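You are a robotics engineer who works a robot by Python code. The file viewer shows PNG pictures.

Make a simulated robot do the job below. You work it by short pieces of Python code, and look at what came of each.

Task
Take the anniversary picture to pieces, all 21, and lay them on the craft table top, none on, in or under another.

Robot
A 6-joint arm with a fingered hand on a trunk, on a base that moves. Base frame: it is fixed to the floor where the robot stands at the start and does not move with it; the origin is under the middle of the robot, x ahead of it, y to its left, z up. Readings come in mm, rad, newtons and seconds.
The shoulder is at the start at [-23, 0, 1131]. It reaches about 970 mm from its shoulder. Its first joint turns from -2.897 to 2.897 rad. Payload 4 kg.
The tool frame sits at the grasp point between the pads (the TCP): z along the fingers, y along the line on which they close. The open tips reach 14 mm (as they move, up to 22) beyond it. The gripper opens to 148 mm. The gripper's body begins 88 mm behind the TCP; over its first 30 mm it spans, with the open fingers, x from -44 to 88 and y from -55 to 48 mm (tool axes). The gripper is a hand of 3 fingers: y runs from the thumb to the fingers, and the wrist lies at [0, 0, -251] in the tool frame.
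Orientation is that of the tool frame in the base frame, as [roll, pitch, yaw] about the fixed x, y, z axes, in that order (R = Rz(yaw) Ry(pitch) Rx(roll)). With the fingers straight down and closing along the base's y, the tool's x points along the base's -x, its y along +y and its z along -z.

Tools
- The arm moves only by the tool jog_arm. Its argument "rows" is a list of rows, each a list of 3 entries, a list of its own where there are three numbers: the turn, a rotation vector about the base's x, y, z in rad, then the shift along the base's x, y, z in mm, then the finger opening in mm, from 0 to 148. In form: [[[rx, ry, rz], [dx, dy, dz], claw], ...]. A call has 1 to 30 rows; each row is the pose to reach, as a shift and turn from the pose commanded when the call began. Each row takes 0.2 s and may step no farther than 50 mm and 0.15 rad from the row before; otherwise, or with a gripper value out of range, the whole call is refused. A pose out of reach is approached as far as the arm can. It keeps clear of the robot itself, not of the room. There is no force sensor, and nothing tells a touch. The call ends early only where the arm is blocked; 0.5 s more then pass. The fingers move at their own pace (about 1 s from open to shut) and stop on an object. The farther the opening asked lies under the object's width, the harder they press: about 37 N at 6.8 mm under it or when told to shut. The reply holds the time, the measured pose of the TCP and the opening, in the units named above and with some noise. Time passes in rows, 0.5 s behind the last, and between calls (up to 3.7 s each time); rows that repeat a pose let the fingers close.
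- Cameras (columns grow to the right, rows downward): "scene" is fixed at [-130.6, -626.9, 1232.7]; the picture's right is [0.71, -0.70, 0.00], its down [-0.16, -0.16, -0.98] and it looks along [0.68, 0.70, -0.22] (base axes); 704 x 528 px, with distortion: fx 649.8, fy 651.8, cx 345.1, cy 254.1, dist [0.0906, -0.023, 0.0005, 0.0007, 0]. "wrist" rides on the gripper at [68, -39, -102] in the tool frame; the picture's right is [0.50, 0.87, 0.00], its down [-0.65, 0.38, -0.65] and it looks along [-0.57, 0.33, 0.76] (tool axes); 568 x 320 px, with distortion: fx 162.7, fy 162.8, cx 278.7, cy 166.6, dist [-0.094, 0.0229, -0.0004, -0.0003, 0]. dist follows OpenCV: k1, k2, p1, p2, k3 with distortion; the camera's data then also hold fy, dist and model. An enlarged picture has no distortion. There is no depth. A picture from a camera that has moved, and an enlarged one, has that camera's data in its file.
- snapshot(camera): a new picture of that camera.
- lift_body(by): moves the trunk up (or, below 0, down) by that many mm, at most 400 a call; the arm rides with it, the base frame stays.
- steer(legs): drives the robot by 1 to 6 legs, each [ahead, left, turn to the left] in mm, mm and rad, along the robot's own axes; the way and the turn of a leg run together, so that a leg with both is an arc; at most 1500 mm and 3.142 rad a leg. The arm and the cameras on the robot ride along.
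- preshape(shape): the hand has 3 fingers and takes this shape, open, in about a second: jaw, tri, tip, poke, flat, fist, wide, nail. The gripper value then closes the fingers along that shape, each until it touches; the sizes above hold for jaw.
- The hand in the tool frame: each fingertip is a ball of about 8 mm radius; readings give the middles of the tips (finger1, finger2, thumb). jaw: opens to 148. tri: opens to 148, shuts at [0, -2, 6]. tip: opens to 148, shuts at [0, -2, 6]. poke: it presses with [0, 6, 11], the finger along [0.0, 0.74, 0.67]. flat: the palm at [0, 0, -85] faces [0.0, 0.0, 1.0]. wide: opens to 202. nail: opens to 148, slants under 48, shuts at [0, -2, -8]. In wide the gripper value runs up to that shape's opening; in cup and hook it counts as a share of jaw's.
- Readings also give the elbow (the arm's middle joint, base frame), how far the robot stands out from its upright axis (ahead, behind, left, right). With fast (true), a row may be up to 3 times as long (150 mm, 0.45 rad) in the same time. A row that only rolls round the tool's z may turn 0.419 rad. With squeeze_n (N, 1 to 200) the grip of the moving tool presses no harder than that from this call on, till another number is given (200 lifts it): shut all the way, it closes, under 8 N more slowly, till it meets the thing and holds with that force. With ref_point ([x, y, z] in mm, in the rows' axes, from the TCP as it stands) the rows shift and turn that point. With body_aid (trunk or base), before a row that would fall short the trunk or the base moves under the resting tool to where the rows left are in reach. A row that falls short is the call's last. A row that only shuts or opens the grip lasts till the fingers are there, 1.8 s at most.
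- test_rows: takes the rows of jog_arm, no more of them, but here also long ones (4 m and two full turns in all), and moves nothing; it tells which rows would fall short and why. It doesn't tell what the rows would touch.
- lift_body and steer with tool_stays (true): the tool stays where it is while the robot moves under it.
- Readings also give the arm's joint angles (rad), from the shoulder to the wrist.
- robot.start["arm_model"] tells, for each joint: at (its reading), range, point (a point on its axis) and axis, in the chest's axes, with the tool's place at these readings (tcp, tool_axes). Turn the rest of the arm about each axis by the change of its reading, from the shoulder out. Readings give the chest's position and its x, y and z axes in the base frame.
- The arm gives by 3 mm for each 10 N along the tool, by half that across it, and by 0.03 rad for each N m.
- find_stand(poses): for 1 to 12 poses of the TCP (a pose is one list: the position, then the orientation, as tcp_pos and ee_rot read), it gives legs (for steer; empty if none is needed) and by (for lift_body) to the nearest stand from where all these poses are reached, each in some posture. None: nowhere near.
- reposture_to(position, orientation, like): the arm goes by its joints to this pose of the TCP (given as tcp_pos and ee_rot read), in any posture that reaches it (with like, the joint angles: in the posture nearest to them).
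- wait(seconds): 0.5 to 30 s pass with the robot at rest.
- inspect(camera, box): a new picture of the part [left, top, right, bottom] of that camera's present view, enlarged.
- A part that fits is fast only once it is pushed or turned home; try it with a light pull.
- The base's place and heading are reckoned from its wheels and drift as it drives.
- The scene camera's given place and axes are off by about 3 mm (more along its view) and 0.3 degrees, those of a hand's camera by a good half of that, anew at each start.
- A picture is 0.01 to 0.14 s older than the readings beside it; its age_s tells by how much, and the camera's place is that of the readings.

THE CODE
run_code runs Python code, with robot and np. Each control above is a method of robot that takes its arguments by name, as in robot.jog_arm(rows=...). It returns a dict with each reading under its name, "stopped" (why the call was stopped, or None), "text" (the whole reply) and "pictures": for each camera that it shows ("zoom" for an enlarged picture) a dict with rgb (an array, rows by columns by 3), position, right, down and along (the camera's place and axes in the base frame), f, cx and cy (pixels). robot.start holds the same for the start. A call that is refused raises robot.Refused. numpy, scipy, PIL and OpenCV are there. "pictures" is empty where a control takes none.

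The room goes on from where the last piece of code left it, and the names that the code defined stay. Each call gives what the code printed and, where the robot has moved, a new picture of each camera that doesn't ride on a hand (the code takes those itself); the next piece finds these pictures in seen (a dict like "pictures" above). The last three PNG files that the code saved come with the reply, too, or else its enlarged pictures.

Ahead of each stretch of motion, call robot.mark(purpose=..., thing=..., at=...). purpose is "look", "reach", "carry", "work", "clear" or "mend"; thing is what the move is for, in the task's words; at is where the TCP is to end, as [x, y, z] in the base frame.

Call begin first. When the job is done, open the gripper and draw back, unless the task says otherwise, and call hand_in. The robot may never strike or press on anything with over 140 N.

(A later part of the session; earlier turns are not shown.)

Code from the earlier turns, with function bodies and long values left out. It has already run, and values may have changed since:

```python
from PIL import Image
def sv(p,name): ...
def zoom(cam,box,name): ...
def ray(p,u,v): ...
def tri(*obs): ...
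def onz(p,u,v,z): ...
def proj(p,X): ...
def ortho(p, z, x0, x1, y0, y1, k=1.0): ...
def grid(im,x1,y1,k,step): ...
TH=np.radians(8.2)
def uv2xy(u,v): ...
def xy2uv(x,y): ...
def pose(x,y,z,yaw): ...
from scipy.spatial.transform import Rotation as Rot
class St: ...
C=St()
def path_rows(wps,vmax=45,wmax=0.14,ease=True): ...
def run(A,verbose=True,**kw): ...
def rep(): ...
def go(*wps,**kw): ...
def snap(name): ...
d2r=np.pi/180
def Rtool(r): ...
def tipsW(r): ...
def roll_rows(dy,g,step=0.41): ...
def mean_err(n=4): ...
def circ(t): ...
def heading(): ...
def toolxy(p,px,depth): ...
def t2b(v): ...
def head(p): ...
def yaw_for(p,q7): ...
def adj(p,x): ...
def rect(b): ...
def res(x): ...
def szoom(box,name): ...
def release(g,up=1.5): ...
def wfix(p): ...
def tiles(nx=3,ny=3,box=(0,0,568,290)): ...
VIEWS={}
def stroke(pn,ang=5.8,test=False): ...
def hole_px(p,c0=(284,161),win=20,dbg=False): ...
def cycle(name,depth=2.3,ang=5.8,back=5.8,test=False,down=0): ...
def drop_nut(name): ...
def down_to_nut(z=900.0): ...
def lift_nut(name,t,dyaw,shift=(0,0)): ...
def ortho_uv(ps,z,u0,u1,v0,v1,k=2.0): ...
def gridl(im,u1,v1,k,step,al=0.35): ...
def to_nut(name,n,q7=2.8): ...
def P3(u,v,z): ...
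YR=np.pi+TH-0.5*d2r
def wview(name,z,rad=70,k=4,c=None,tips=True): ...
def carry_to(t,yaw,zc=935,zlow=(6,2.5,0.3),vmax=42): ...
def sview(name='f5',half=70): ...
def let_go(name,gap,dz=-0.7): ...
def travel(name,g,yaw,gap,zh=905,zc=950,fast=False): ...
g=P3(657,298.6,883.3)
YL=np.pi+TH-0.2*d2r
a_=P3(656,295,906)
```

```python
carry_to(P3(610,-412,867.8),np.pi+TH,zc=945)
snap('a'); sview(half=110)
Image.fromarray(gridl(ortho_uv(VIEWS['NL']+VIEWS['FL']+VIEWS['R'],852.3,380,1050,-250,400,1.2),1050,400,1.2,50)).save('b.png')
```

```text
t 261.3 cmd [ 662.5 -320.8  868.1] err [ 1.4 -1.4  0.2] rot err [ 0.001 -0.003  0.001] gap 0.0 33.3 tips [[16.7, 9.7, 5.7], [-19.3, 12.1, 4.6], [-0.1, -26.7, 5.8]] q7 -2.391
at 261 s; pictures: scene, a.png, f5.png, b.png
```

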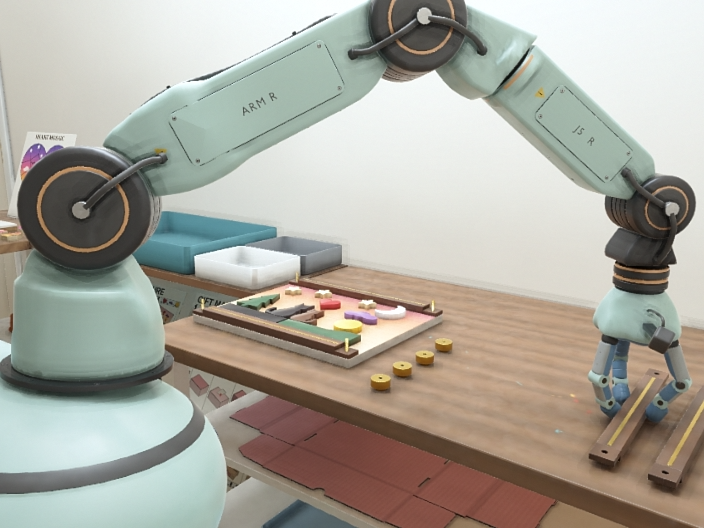

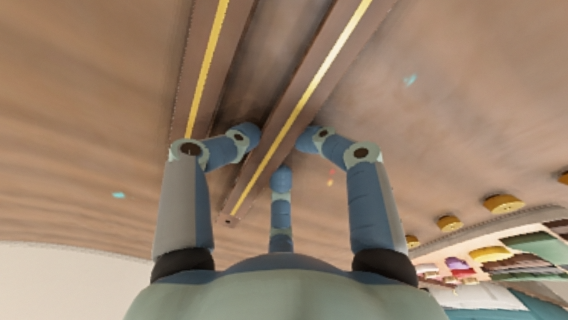

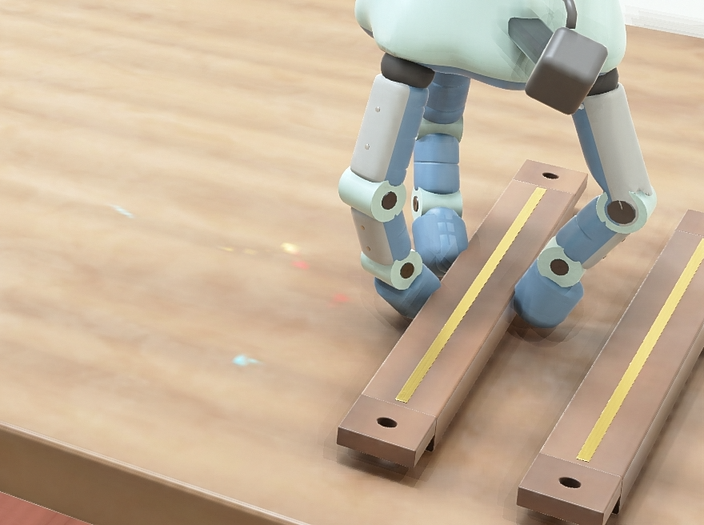

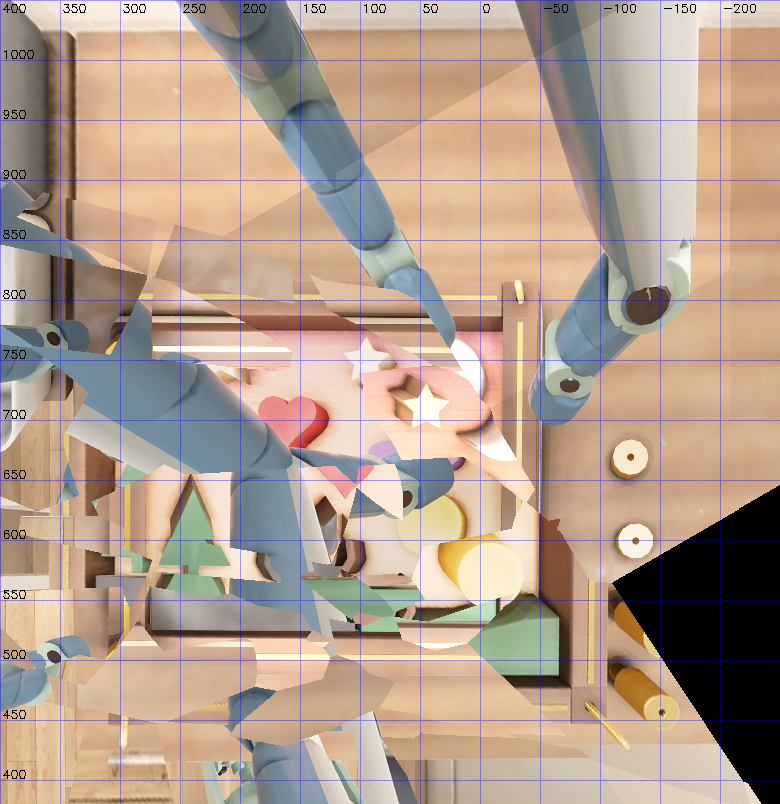

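```python
szoom([335,320,375,350],'f6')
let_go('left rail',50)
YF=np.pi/2+TH-0.3*d2r
g=P3(780.5,126,883)
travel('far rail',g,YF,54,zh=908)
```

```text
t 262.7 cmd [ 662.5 -320.8  867.4] err [ 0.5 -1.2 -0.5] rot err [ 0.001 -0.002  0.001] gap 50.0 49.9 tips [[28.4, 15.7, 6.0], [-27.4, 16.3, 6.3], [0.4, -32.2, 5.6]] q7 -2.391
t 266.4 cmd [754.5 236.  908. ] err [ 0.2  1.1 -1. ] rot err [-0.003  0.004  0.005] gap 54.0 53.4 tips [[29.9, 16.8, 6.2], [-29.8, 16.2, 6.4], [-0.5, -34.7, 6.1]] q7 0.209
at 266 s; pictures: scene, f6.png
```

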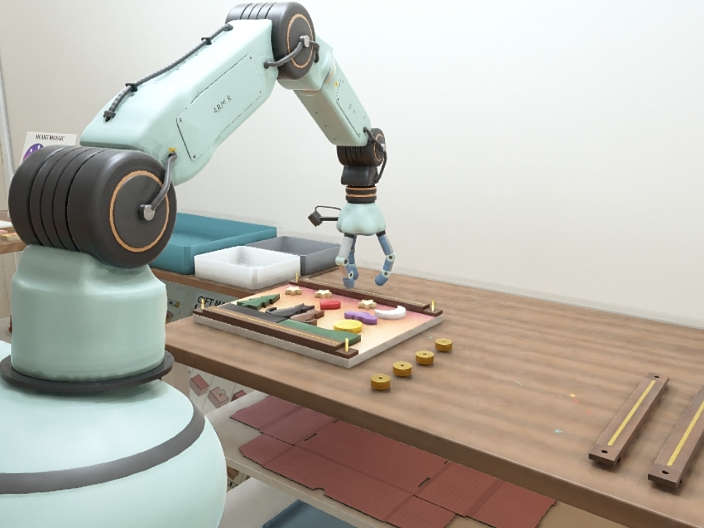

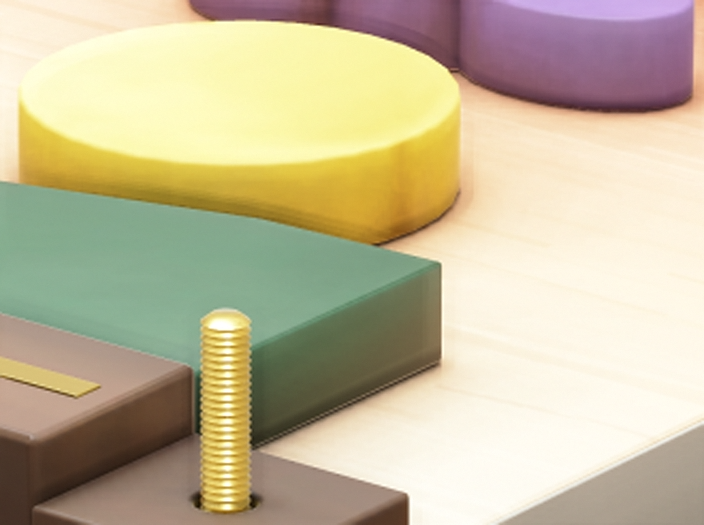

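```python
wview('a',881.7,rad=80,k=3.5); VIEWS['F']=tiles(4,4)
Image.fromarray(gridl(ortho_uv(VIEWS['F'],881.7,600,830,-80,330,2.5),830,330,2.5,50)).save('b.png')
```

```text
at 266 s; pictures: a.png, b.png
```

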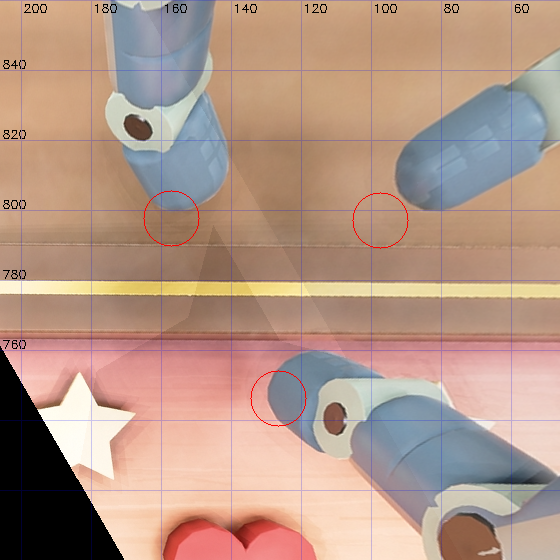

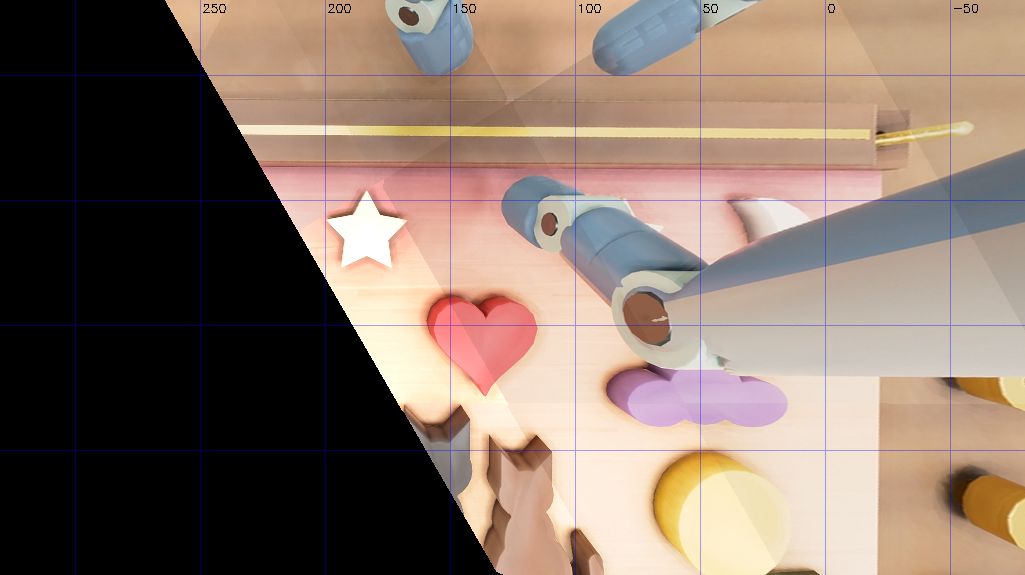

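```python
g=P3(784,128,883.3)
robot.mark(purpose='reach',thing='far rail',at=g.tolist())
run([[g[0],g[1],900,YF,54],[g[0],g[1],891,YF,53],[g[0],g[1],885,YF,52],[*g,YF,52]][:1]+[[g[0],g[1],891,YF,54],[g[0],g[1],885,YF,54],[*g,YF,54]])
zoom('wrist',[180,60,380,220],'wa')
assert C.last['tcp_pos'][2]-C.p[2]<1.5
run([[*g,YF,0]],squeeze_n=5)
robot.mark(purpose='carry',thing='far rail',at=P3(845,128,868).tolist())
run([[g[0],g[1],g[2]+k,YF,0] for k in (1,3,6,11,17,23,29,35)])
zoom('wrist',[180,60,380,220],'wb'); sview(half=85)
print(robot.test_rows(rows=[[[0,0,0],list(P3(845,128,925)-C.p),0],[[0,0,0],list(P3(845,128,867)-C.p),0]])['text'])
```

```text
t 267.5 cmd [757.7 238.5 883.3] err [ 1.3  2.  -1.5] rot err [-0.003  0.002 -0.004] gap 54.0 53.4 tips [[29.9, 16.8, 6.2], [-29.8, 16.2, 6.4], [-0.5, -34.7, 6.1]] q7 0.218
t 269.2 cmd [757.7 238.5 883.3] err [ 1.4  2.2 -1.1] rot err [-0.003  0.002 -0.004] gap 0.0 30.7 tips [[13.7, 9.4, 6.4], [-17.2, 9.9, 3.9], [-0.8, -31.0, 7.6]] q7 0.218
t 271.3 cmd [757.7 238.5 918.3] err [-0.4  2.  -2.6] rot err [-0.003  0.002 -0.005] gap 0.0 26.2 tips [[4.2, 7.8, 6.0], [-9.7, 7.7, 2.8], [0.2, -30.3, 5.7]] q7 0.218
every row is in reach
fingertips at the last pose, as now bent (base frame): [[825.0, 253.0, 861.0], [828.0, 238.0, 864.0], [789.0, 243.0, 861.0]]
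at 271 s; pictures: scene, wa.png, wb.png, f5.png
```

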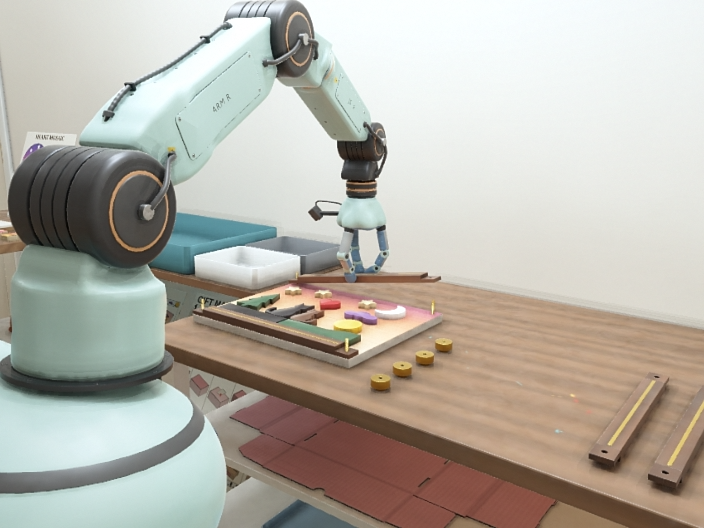

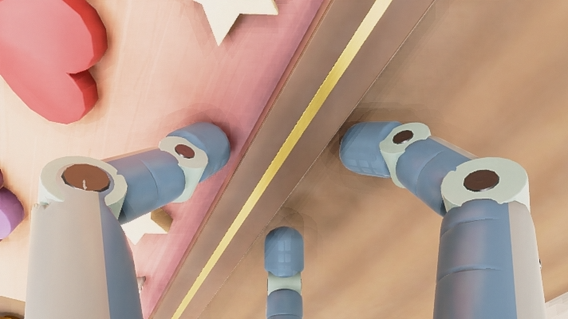

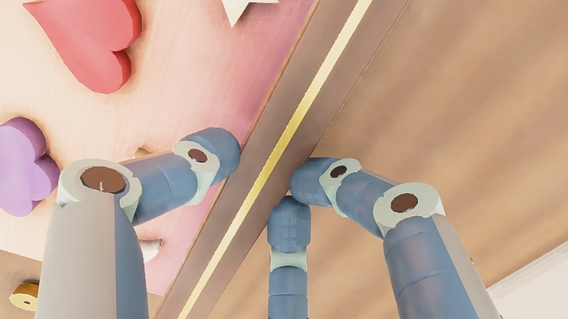

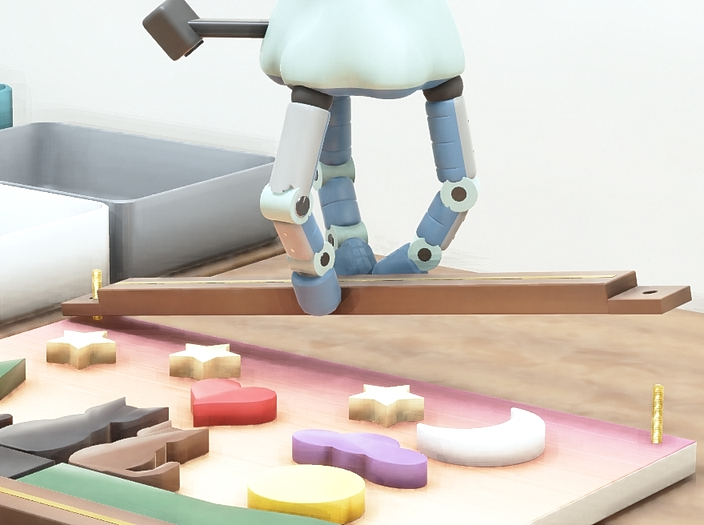

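```python
szoom([283,265,319,292],'a'); szoom([180,255,460,380],'s5'); snap('b')
print(C.last['text'])
```

```text
clock: 271.3
tcp_pos: [757.3, 240.5, 915.7]
ee_rot: [3.139, 0.002, 1.704]
finger_gap: 26.2
shape: jaw
fingertips: [[4.2, 7.8, 6.0], [-9.7, 7.7, 2.8], [0.2, -30.3, 5.7]]
joint angles: [-0.194, 0.819, 0.0, 1.194, -0.031, 1.002, 0.218]
elbow: [463.7, 131.8, 1322.2]
joints allow a turn about the tool's z of: [2.793, -3.142]
trunk travel left (down, up): [-280.0, 37.0]
robot x, y, heading: [178.6, 32.8, 0.141]
stands out: [654.0, 274.0, 335.0, 260.0]
chest position: [125.1, 26.7, 1134.9]
chest axes: [[0.9818, 0.1419, -0.1266], [-0.1431, 0.9897, -0.0004], [0.1252, 0.0185, 0.992]]
at 271 s; pictures: a.png, s5.png, b.png
```

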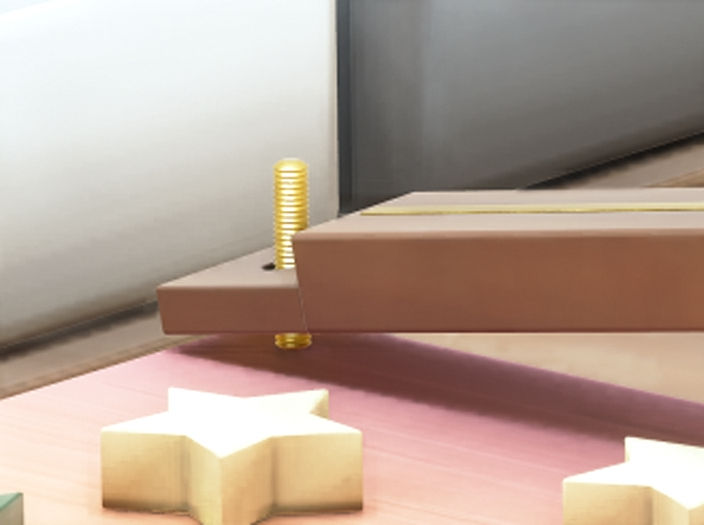

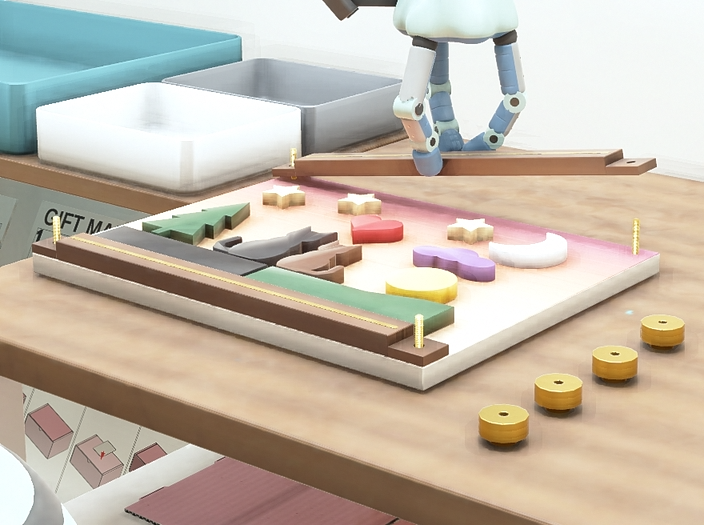

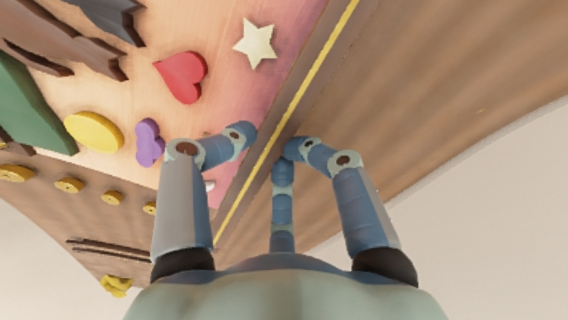

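```python
robot.mark(purpose='mend',thing='far rail',at=P3(784,130.3,924).tolist())
run([[*P3(784,129.3,918.5),YF,0],[*P3(784,130.3,920.5),YF,0],[*P3(784,130.3,924),YF,0]])
szoom([283,265,319,292],'a'); szoom([180,255,460,380],'s5')
```

```text
t 272.2 cmd [757.4 240.8 924. ] err [-0.3  1.3 -0.6] rot err [-0.003  0.002 -0.004] gap 0.0 26.3 tips [[5.2, 6.5, 4.8], [-9.7, 7.7, 2.8], [0.3, -29.9, 7.0]] q7 0.222
at 272 s; pictures: scene, a.png, s5.png
```

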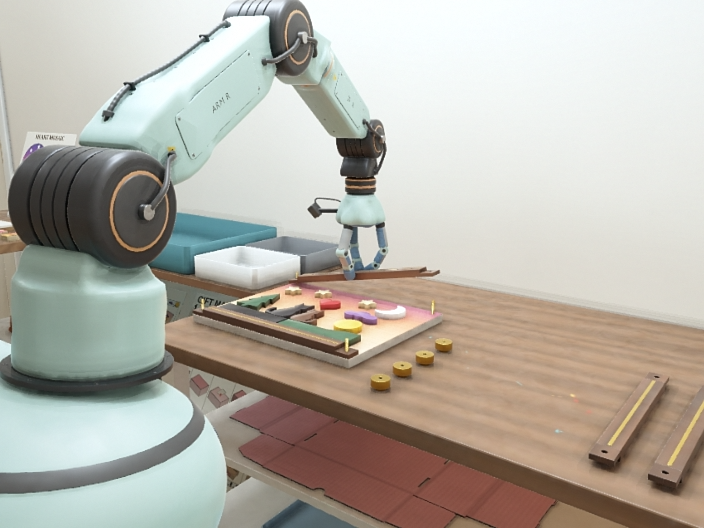

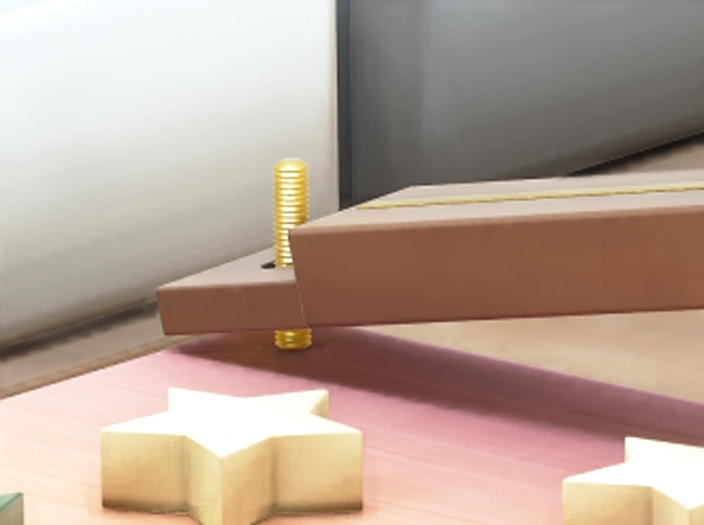

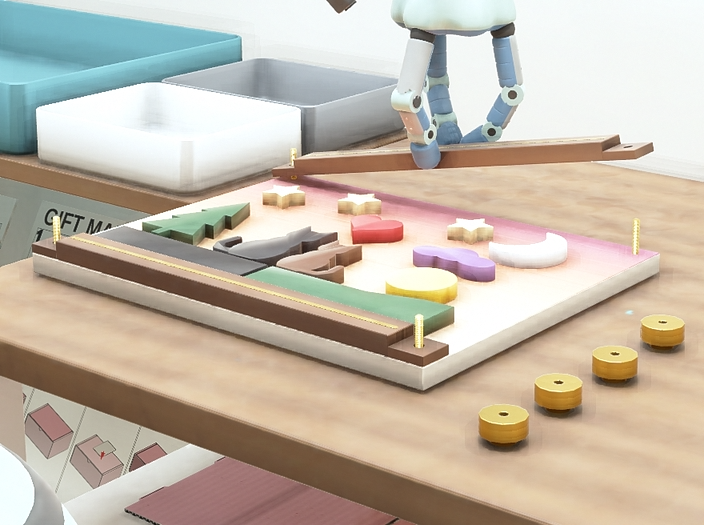

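```python
S_=np.array([773.5,291.5])
def swing_pose(phi,z,zl=883.3):
    rise=max(0,z-zl); rel=np.array([10.5,-163.5+2.3*(rise/40.7)**2])
    c,s_=np.cos(phi),np.sin(phi); q=S_+[c*rel[0]-s_*rel[1],s_*rel[0]+c*rel[1]]
    return [*P3(q[0],q[1],z),YF+phi,0]
A=[swing_pose(a*d2r,z) for a,z in [(1.5,921),(4.5,915),(8,907),(11,898),(13,890),(13,885),(13,882)]]
robot.mark(purpose='mend',thing='far rail',at=A[-1][:3])
run(A)
szoom([270,255,470,345],'s5'); snap('b')
```

```text
t 273.9 cmd [792.9 250.2 882. ] err [ 1.5  0.4 -1.2] rot err [0.003 0.002 0.   ] gap 0.0 26.8 tips [[3.9, 6.3, 4.9], [-11.3, 8.4, 3.0], [0.3, -29.9, 7.0]] q7 -0.019
at 274 s; pictures: scene, s5.png, b.png
```

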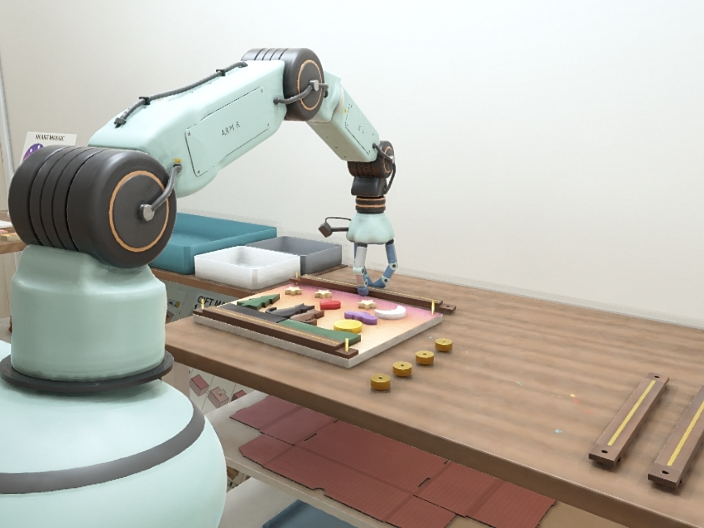

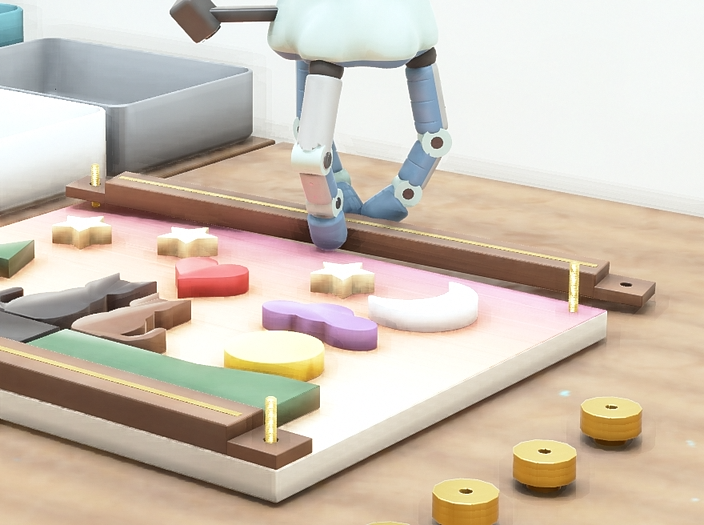

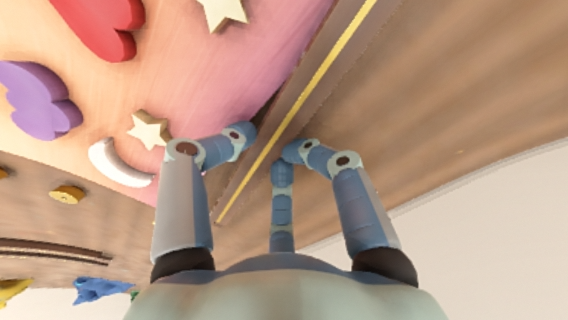

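```python
run([[C.p[0],C.p[1],882,C.yaw,48]],verbose=False)
g=P3(793.5,232.5,885.5); YG=C.yaw
robot.mark(purpose='mend',thing='far rail',at=g.tolist())
p=C.p.copy()
go((p[0],p[1],900,YG,52),(p[0]+(g[0]-p[0])*.3,p[1]+(g[1]-p[1])*.3,912,YG,53),(g[0],g[1],908,YG,53),vmax=35)
for uu in (836,845): print(robot.test_rows(rows=[[[0,0,-0.15],list(P3(uu,231,912)-C.p),0],[[0,0,-0.15],list(P3(uu,231,867)-C.p),0]])['text'])
```

```text
t 276.8 cmd [752.2 343.3 908. ] err [-0.5 -1.2  0.7] rot err [ 0.002  0.003 -0.003] gap 53.0 52.0 tips [[28.8, 16.9, 5.9], [-29.2, 17.0, 5.9], [0.0, -34.0, 6.3]] q7 0.145
every row is in reach
fingertips at the last pose, as now bent (base frame): [[805.0, 381.0, 861.0], [818.0, 323.0, 861.0], [762.0, 341.0, 861.0]]
every row is in reach
fingertips at the last pose, as now bent (base frame): [[814.0, 382.0, 861.0], [827.0, 325.0, 861.0], [771.0, 342.0, 861.0]]
at 277 s; pictures: scene
```

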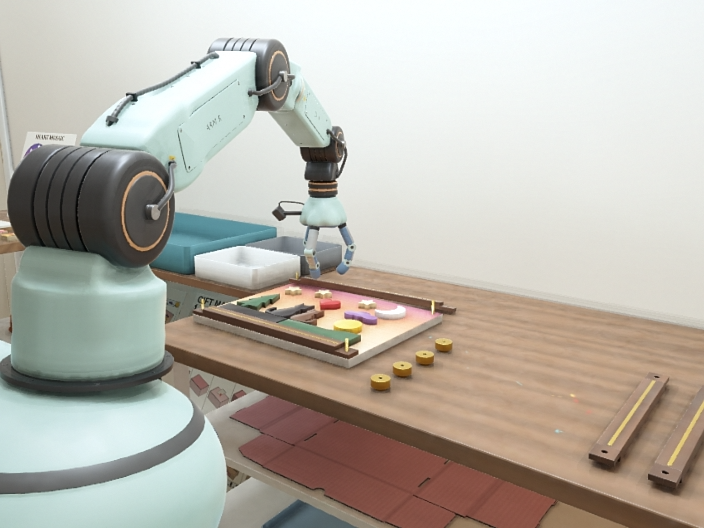

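```python
wview('a',884.5,rad=70,k=4); szoom([270,245,470,335],'s5'); zoom('wrist',[180,60,380,220],'wa')
```

```text
at 277 s; pictures: a.png, s5.png, wa.png
```

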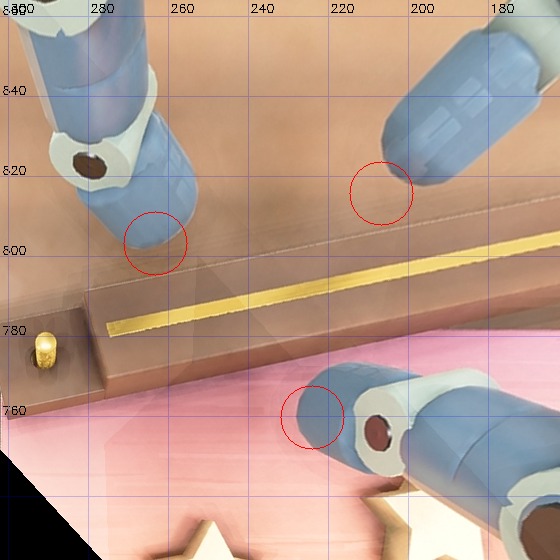

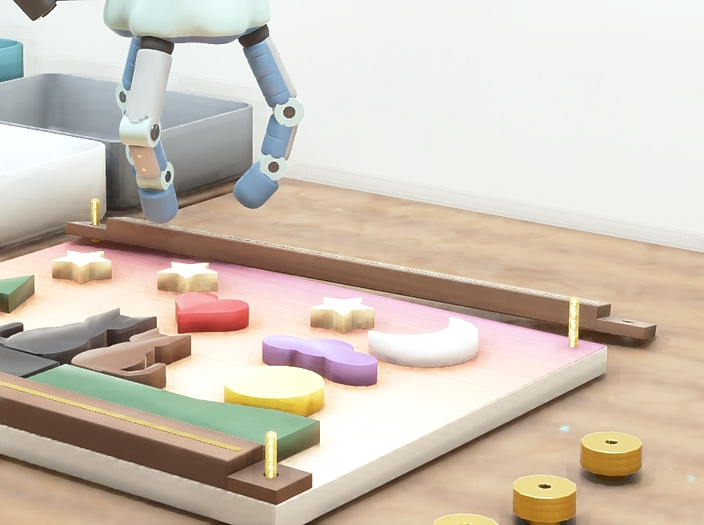

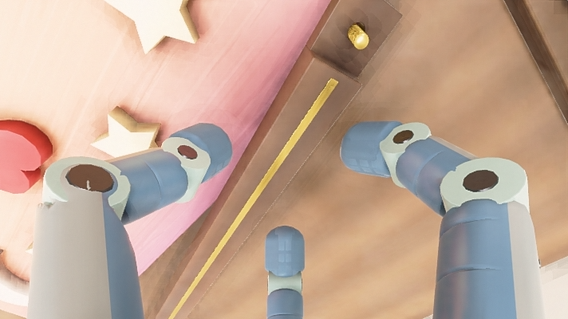

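```python
g=P3(796.5,233,883.8); YG=C.yaw-1.2*d2r
run([[g[0],g[1],900,YG,53],[g[0],g[1],891,YG,53],[g[0],g[1],886,YG,53],[*g,YG,53]])
assert C.last['tcp_pos'][2]-C.p[2]<1.5
run([[*g,YG,0]],squeeze_n=5)
zoom('wrist',[180,60,380,220],'wa')
run([[g[0],g[1],g[2]+k,YG,0] for k in (2,5,9,13,17,21,24)])
szoom([270,245,470,335],'s5'); zoom('wrist',[180,60,380,220],'wb')
```

```text
t 277.9 cmd [755.1 344.2 883.8] err [ 0.6  0.7 -2. ] rot err [0.    0.002 0.001] gap 53.0 52.0 tips [[28.8, 16.9, 5.9], [-29.2, 17.0, 5.9], [0.0, -34.0, 6.3]] q7 0.159
t 279.0 cmd [755.1 344.2 883.8] err [ 0.8  0.7 -1.5] rot err [0.001 0.005 0.003] gap 0.0 34.7 tips [[23.6, 13.7, 6.0], [-21.2, 13.6, 6.7], [-0.5, -26.8, 6.4]] q7 0.159
t 280.7 cmd [755.1 344.2 907.8] err [ 0.6 -0.5  0.3] rot err [-0.001  0.004  0.003] gap 0.0 28.5 tips [[15.9, 11.7, 3.9], [-10.1, 10.0, 4.8], [0.9, -25.7, 5.7]] q7 0.157
at 281 s; pictures: scene, wa.png, s5.png, wb.png
```

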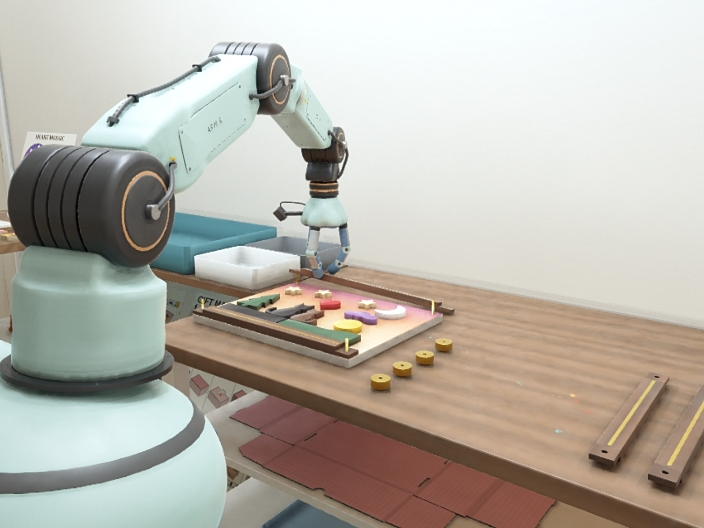

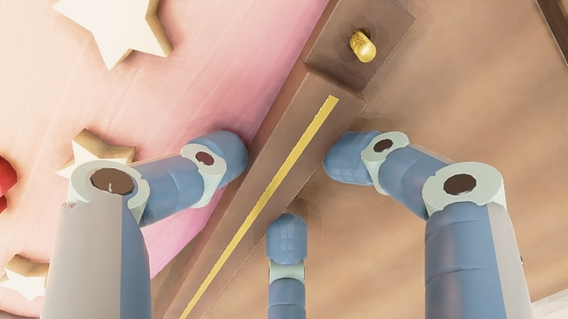

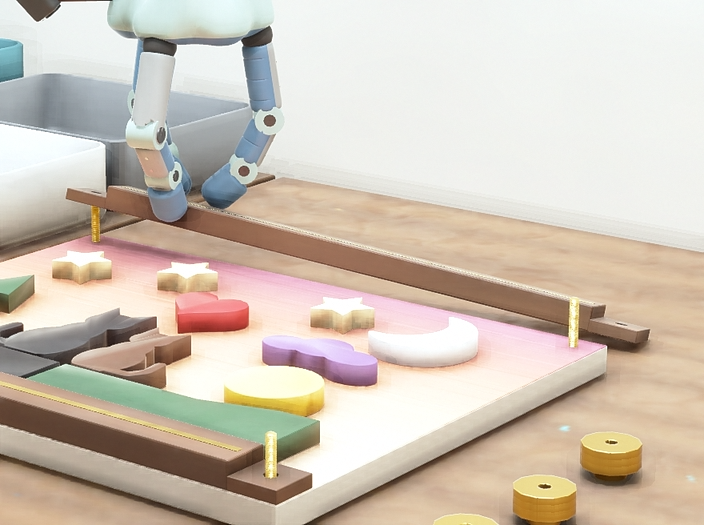

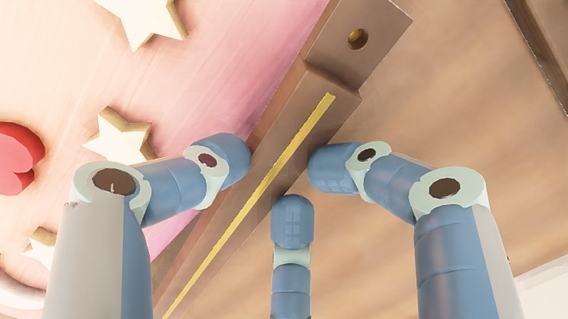

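```python
t=P3(843,231,868); yT=YG-9.5*d2r
robot.mark(purpose='carry',thing='far rail',at=t.tolist())
run([[*P3(797,233,912),YG,0],[*P3(804,233,914),YG-.025,0],[*P3(820,232,912),YG-.085,0],[*P3(836,231,903),YG-.14,0],[*P3(843,231,889),yT,0],[*P3(843,231,877),yT,0],[*P3(843,231,871),yT,0],[*P3(843,231,868.3),yT,0]])
szoom([270,245,470,335],'s5'); snap('b')
```

```text
t 282.7 cmd [801.4 348.9 868.3] err [-0.1  2.5  6.5] rot err [-0.003 -0.004  0.005] gap 0.0 29.3 tips [[14.8, 8.5, 1.8], [-8.9, 8.5, 3.8], [0.9, -25.7, 5.7]] q7 0.281
at 283 s; pictures: scene, s5.png, b.png
```

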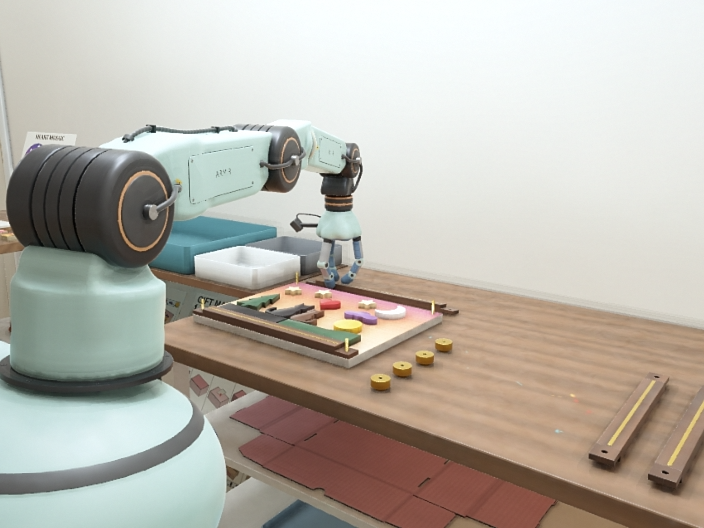

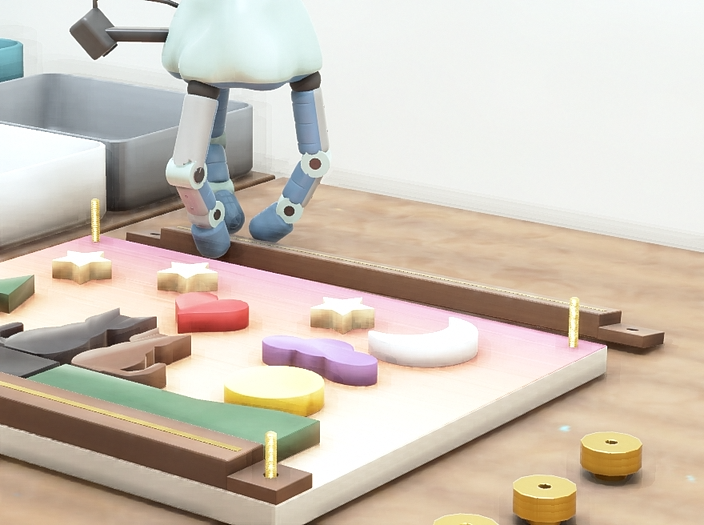

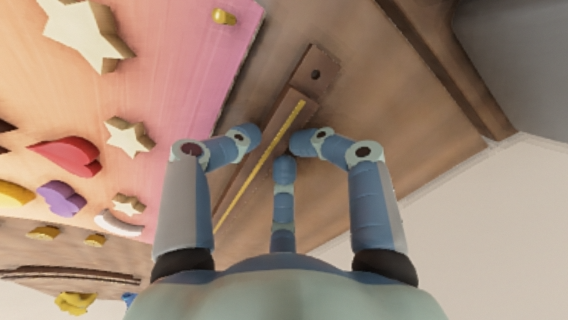

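```python
szoom([300,262,370,314],'a'); p=zoom('wrist',[200,30,380,220],'wb'); print(p['position'], C.last['text'])
```

```text
[750.8 409.1 976.1] clock: 282.7
tcp_pos: [801.3, 351.4, 874.8]
ee_rot: [3.139, -0.004, 1.754]
finger_gap: 29.3
shape: jaw
fingertips: [[14.8, 8.5, 1.8], [-8.9, 8.5, 3.8], [0.9, -25.7, 5.7]]
joint angles: [-0.316, 1.286, 0.0, 0.36, -0.035, 1.37, 0.281]
elbow: [492.6, 194.6, 1153.1]
joints allow a turn about the tool's z of: [2.618, -3.142]
trunk travel left (down, up): [-280.0, 37.0]
robot x, y, heading: [178.5, 32.8, 0.141]
stands out: [712.0, 275.0, 334.0, 260.0]
chest position: [123.4, 25.3, 1135.7]
chest axes: [[0.9819, 0.1421, -0.1251], [-0.1431, 0.9897, 0.0003], [0.1238, 0.0176, 0.9922]]
at 283 s; pictures: a.png, wb.png
```

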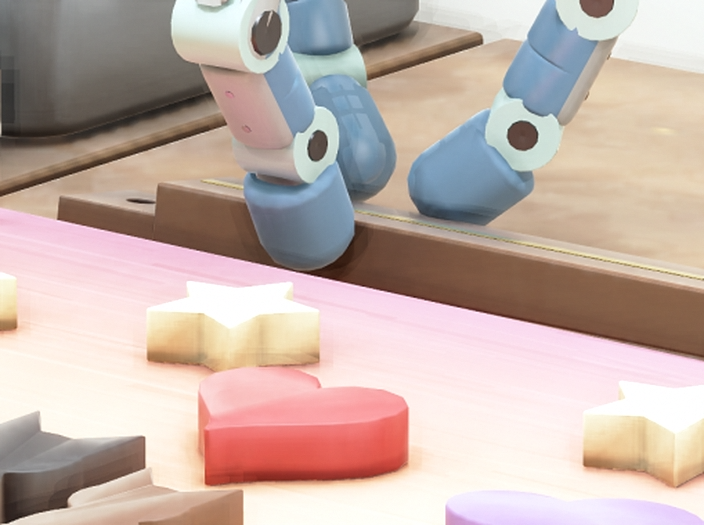

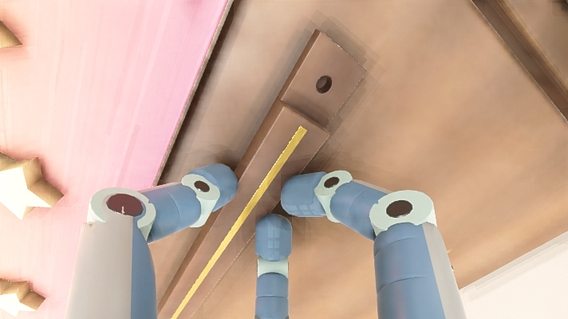

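```python
REF=np.array([2.2,1.25])
# general orientation support: lean about the table's v axis
C.lean=0.0
VAX=np.array([-np.sin(TH),np.cos(TH),0])
def Rof(yaw,lean): return Rot.from_rotvec(-lean*VAX)*Rot.from_euler('xyz',[np.pi,0,yaw])
def run6(A,verbose=True,**kw):
    A=np.array(A,float); assert len(A)<=30
    R0=Rof(C.yaw,C.lean)
    rows=[[[float(x) for x in (Rof(a[3],a[5])*R0.inv()).as_rotvec()],[float(x) for x in a[:3]-C.p],float(a[4])] for a in A]
    r=robot.jog_arm(rows=rows,**kw)
    C.p=A[-1,:3].copy(); C.yaw,C.g,C.lean=A[-1,3:6]; C.last=r
    if r['stopped']: print('STOPPED',r['text']); raise RuntimeError
    if verbose:
        e=(Rot.from_euler('xyz',r['ee_rot'])*Rof(C.yaw,C.lean).inv()).as_rotvec()
        print('t',r['clock'],'cmd',C.p.round(1),'err',(np.array(r['tcp_pos'])-C.p).round(1),'rot',e.round(3),'gap',C.g,r['finger_gap'],'tips',r['fingertips'],'q',r['joint angles'])
    return r
print(Rof(1.0,0.28).as_matrix()[:,2])
robot.mark(purpose='clear',thing='far rail',at=[C.p[0],C.p[1],905])
run([[C.p[0],C.p[1],872.5,C.yaw,C.g],[C.p[0],C.p[1],873,C.yaw,46]])
szoom([270,245,470,335],'s5')
YN=(150+8.2-0.4)*d2r; LN=16*d2r
g=P3(514,228,883.5)
robot.mark(purpose='reach',thing='near rail',at=g.tolist())
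p=C.p.copy(); y=C.yaw
A=path_rows([(p[0]-3,p[1]-1,905,y,46),(p[0]-40,p[1]-6,945,y+0.1,50),(g[0]+20,g[1]+3,945,YN-0.05,56),(g[0],g[1],910,YN,56)],vmax=40,wmax=0.125)
f_=np.clip((A[:,3]-y)/(YN-y),0,1)
run6(np.c_[A,f_*LN])
```

```text
[ 0.27353025  0.03941631 -0.96105544]
t 284.2 cmd [801.4 348.9 873. ] err [ 0.8  0.6 -0.4] rot err [-0.002 -0.002  0.003] gap 46.0 46.3 tips [[26.9, 15.6, 6.3], [-26.2, 15.8, 6.1], [-0.1, -31.5, 6.4]] q7 0.281
t 286.8 cmd [476.2 299.  910. ] err [1.1 0.3 0.8] rot [ 0.002 -0.004 -0.002] gap 56.0 54.7 tips [[31.3, 17.4, 6.0], [-31.1, 17.4, 5.7], [-0.1, -35.3, 6.2]] q [-0.66, 0.333, 0.0, 2.306, -0.972, 0.3, 0.534]
at 287 s; pictures: scene, s5.png
```

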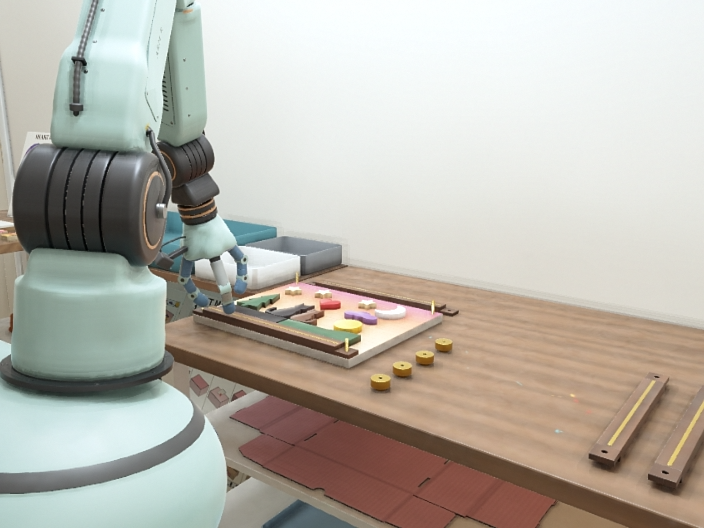

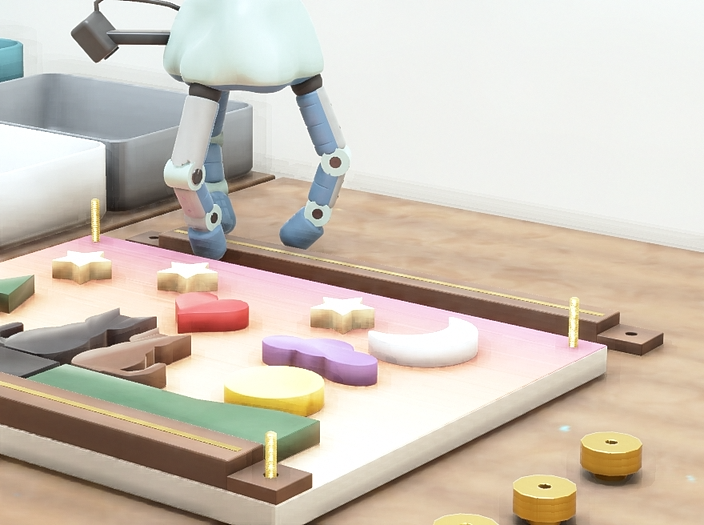

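```python
wview('a',881.6,rad=60,k=5); VIEWS['N']=tiles(4,4); szoom([175,240,475,385],'s5'); zoom('wrist',[180,60,380,220],'wa')
```

```text
at 287 s; pictures: a.png, s5.png, wa.png
```

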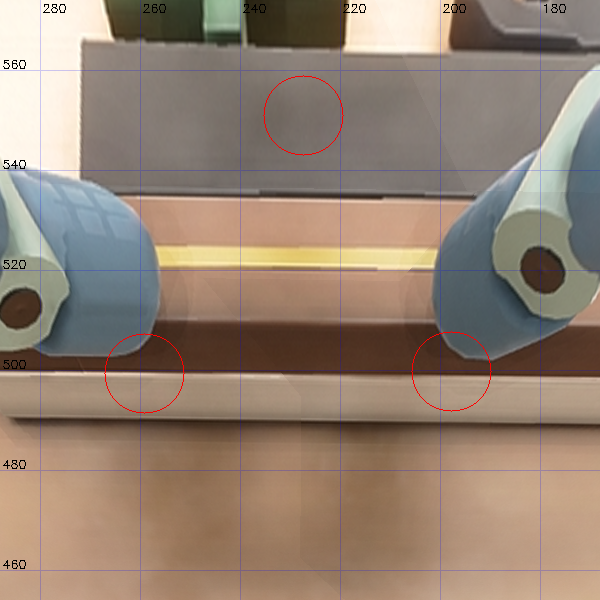

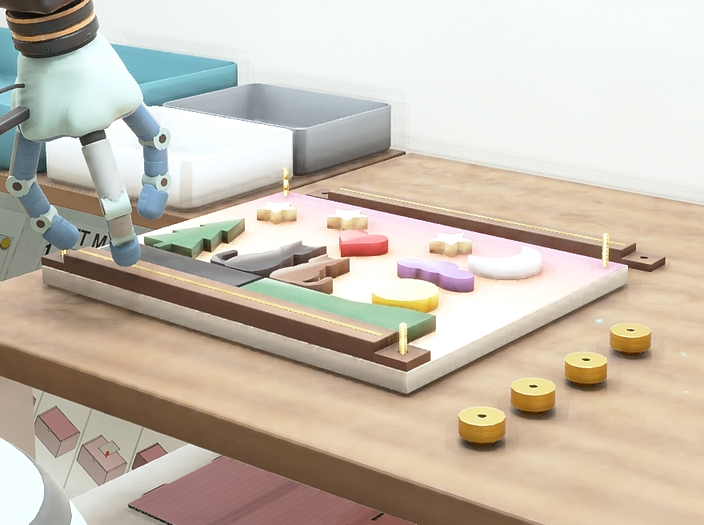

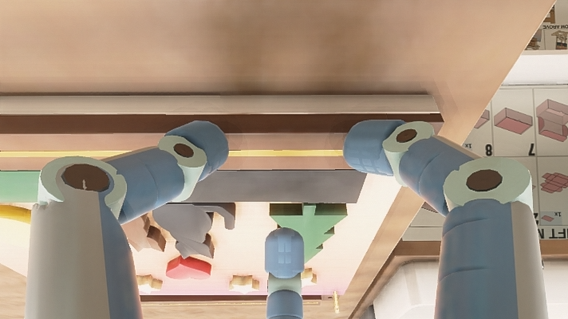

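```python
g=P3(512.8,230,883.2)
run6([[g[0],g[1],z,YN,56,LN] for z in (902,892,886,883.2)])
zoom('wrist',[200,90,360,200],'wa')
assert C.last['tcp_pos'][2]-C.p[2]<1.8
run6([[*g,YN,0,LN]],squeeze_n=5)
print([ (xy2uv(*t[:2]).round(1),round(t[2],1)) for t in tipsW(C.last)])
robot.mark(purpose='carry',thing='near rail',at=P3(462,230,870).tolist())
run6([[g[0],g[1],g[2]+k,YN,0,LN] for k in (1,3,5.5,8)])
zoom('wrist',[200,90,360,200],'wb'); szoom([185,270,285,345],'s5')
```

```text
t 288.1 cmd [474.8 300.8 883.2] err [1.3 1.  0.6] rot [ 0.001 -0.001  0.002] gap 56.0 54.7 tips [[31.3, 17.4, 6.0], [-31.1, 17.4, 5.7], [-0.1, -35.3, 6.2]] q [-0.66, 0.408, 0.0, 2.306, -1.199, 0.262, 0.761]
t 289.4 cmd [474.8 300.8 883.2] err [-0.3  0.2  2.3] rot [ 0.001 -0.004  0.002] gap 0.0 23.8 tips [[19.4, 9.1, 6.8], [-27.9, 16.0, 6.8], [0.2, -21.4, 8.0]] q [-0.663, 0.403, 0.0, 2.311, -1.204, 0.265, 0.771]
[(array([502.8, 247.9]), np.float64(875.6)), (array([545.4, 230. ]), np.float64(888.0)), (array([504.3, 211.9]), np.float64(874.7))]
t 290.5 cmd [474.8 300.8 891.2] err [-1.1 -0.3  0. ] rot [ 0.    -0.     0.003] gap 0.0 6.8 tips [[7.5, 1.4, 6.4], [-22.8, 13.5, 6.7], [-0.5, -9.7, 6.6]] q [-0.661, 0.387, 0.0, 2.309, -1.127, 0.271, 0.693]
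at 291 s; pictures: scene, wa.png, wb.png, s5.png
```

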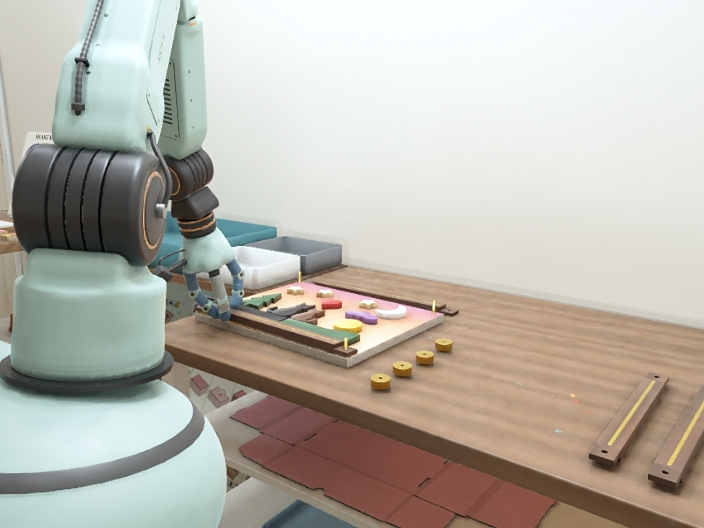

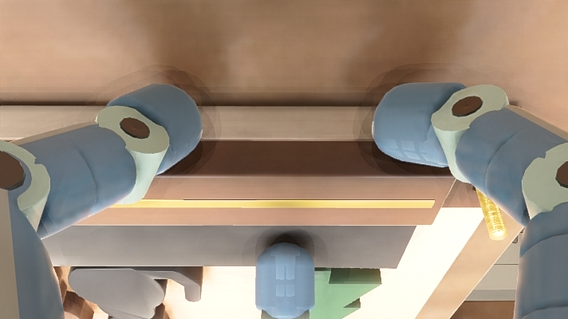

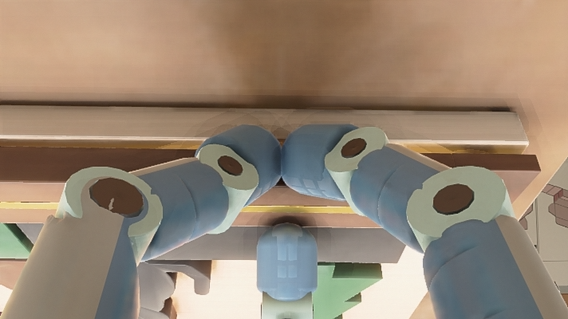

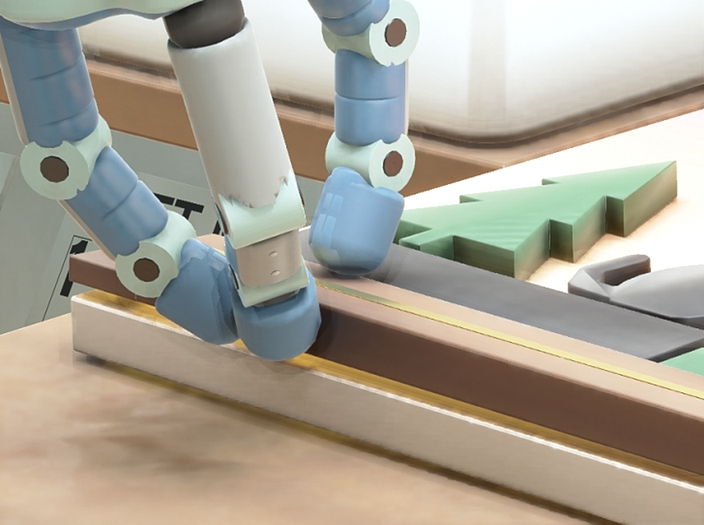

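```python
print([ (xy2uv(*t[:2]).round(1),round(t[2],1)) for t in tipsW(C.last)])
szoom([190,290,260,342],'a'); szoom([175,240,475,385],'s6'); zoom('wrist',[220,110,340,210],'wb')
```

```text
[(array([507.9, 234.9]), np.float64(883.5)), (array([539. , 230.1]), np.float64(892.1)), (array([509.3, 221.2]), np.float64(883.6))]
at 291 s; pictures: a.png, s6.png, wb.png
```

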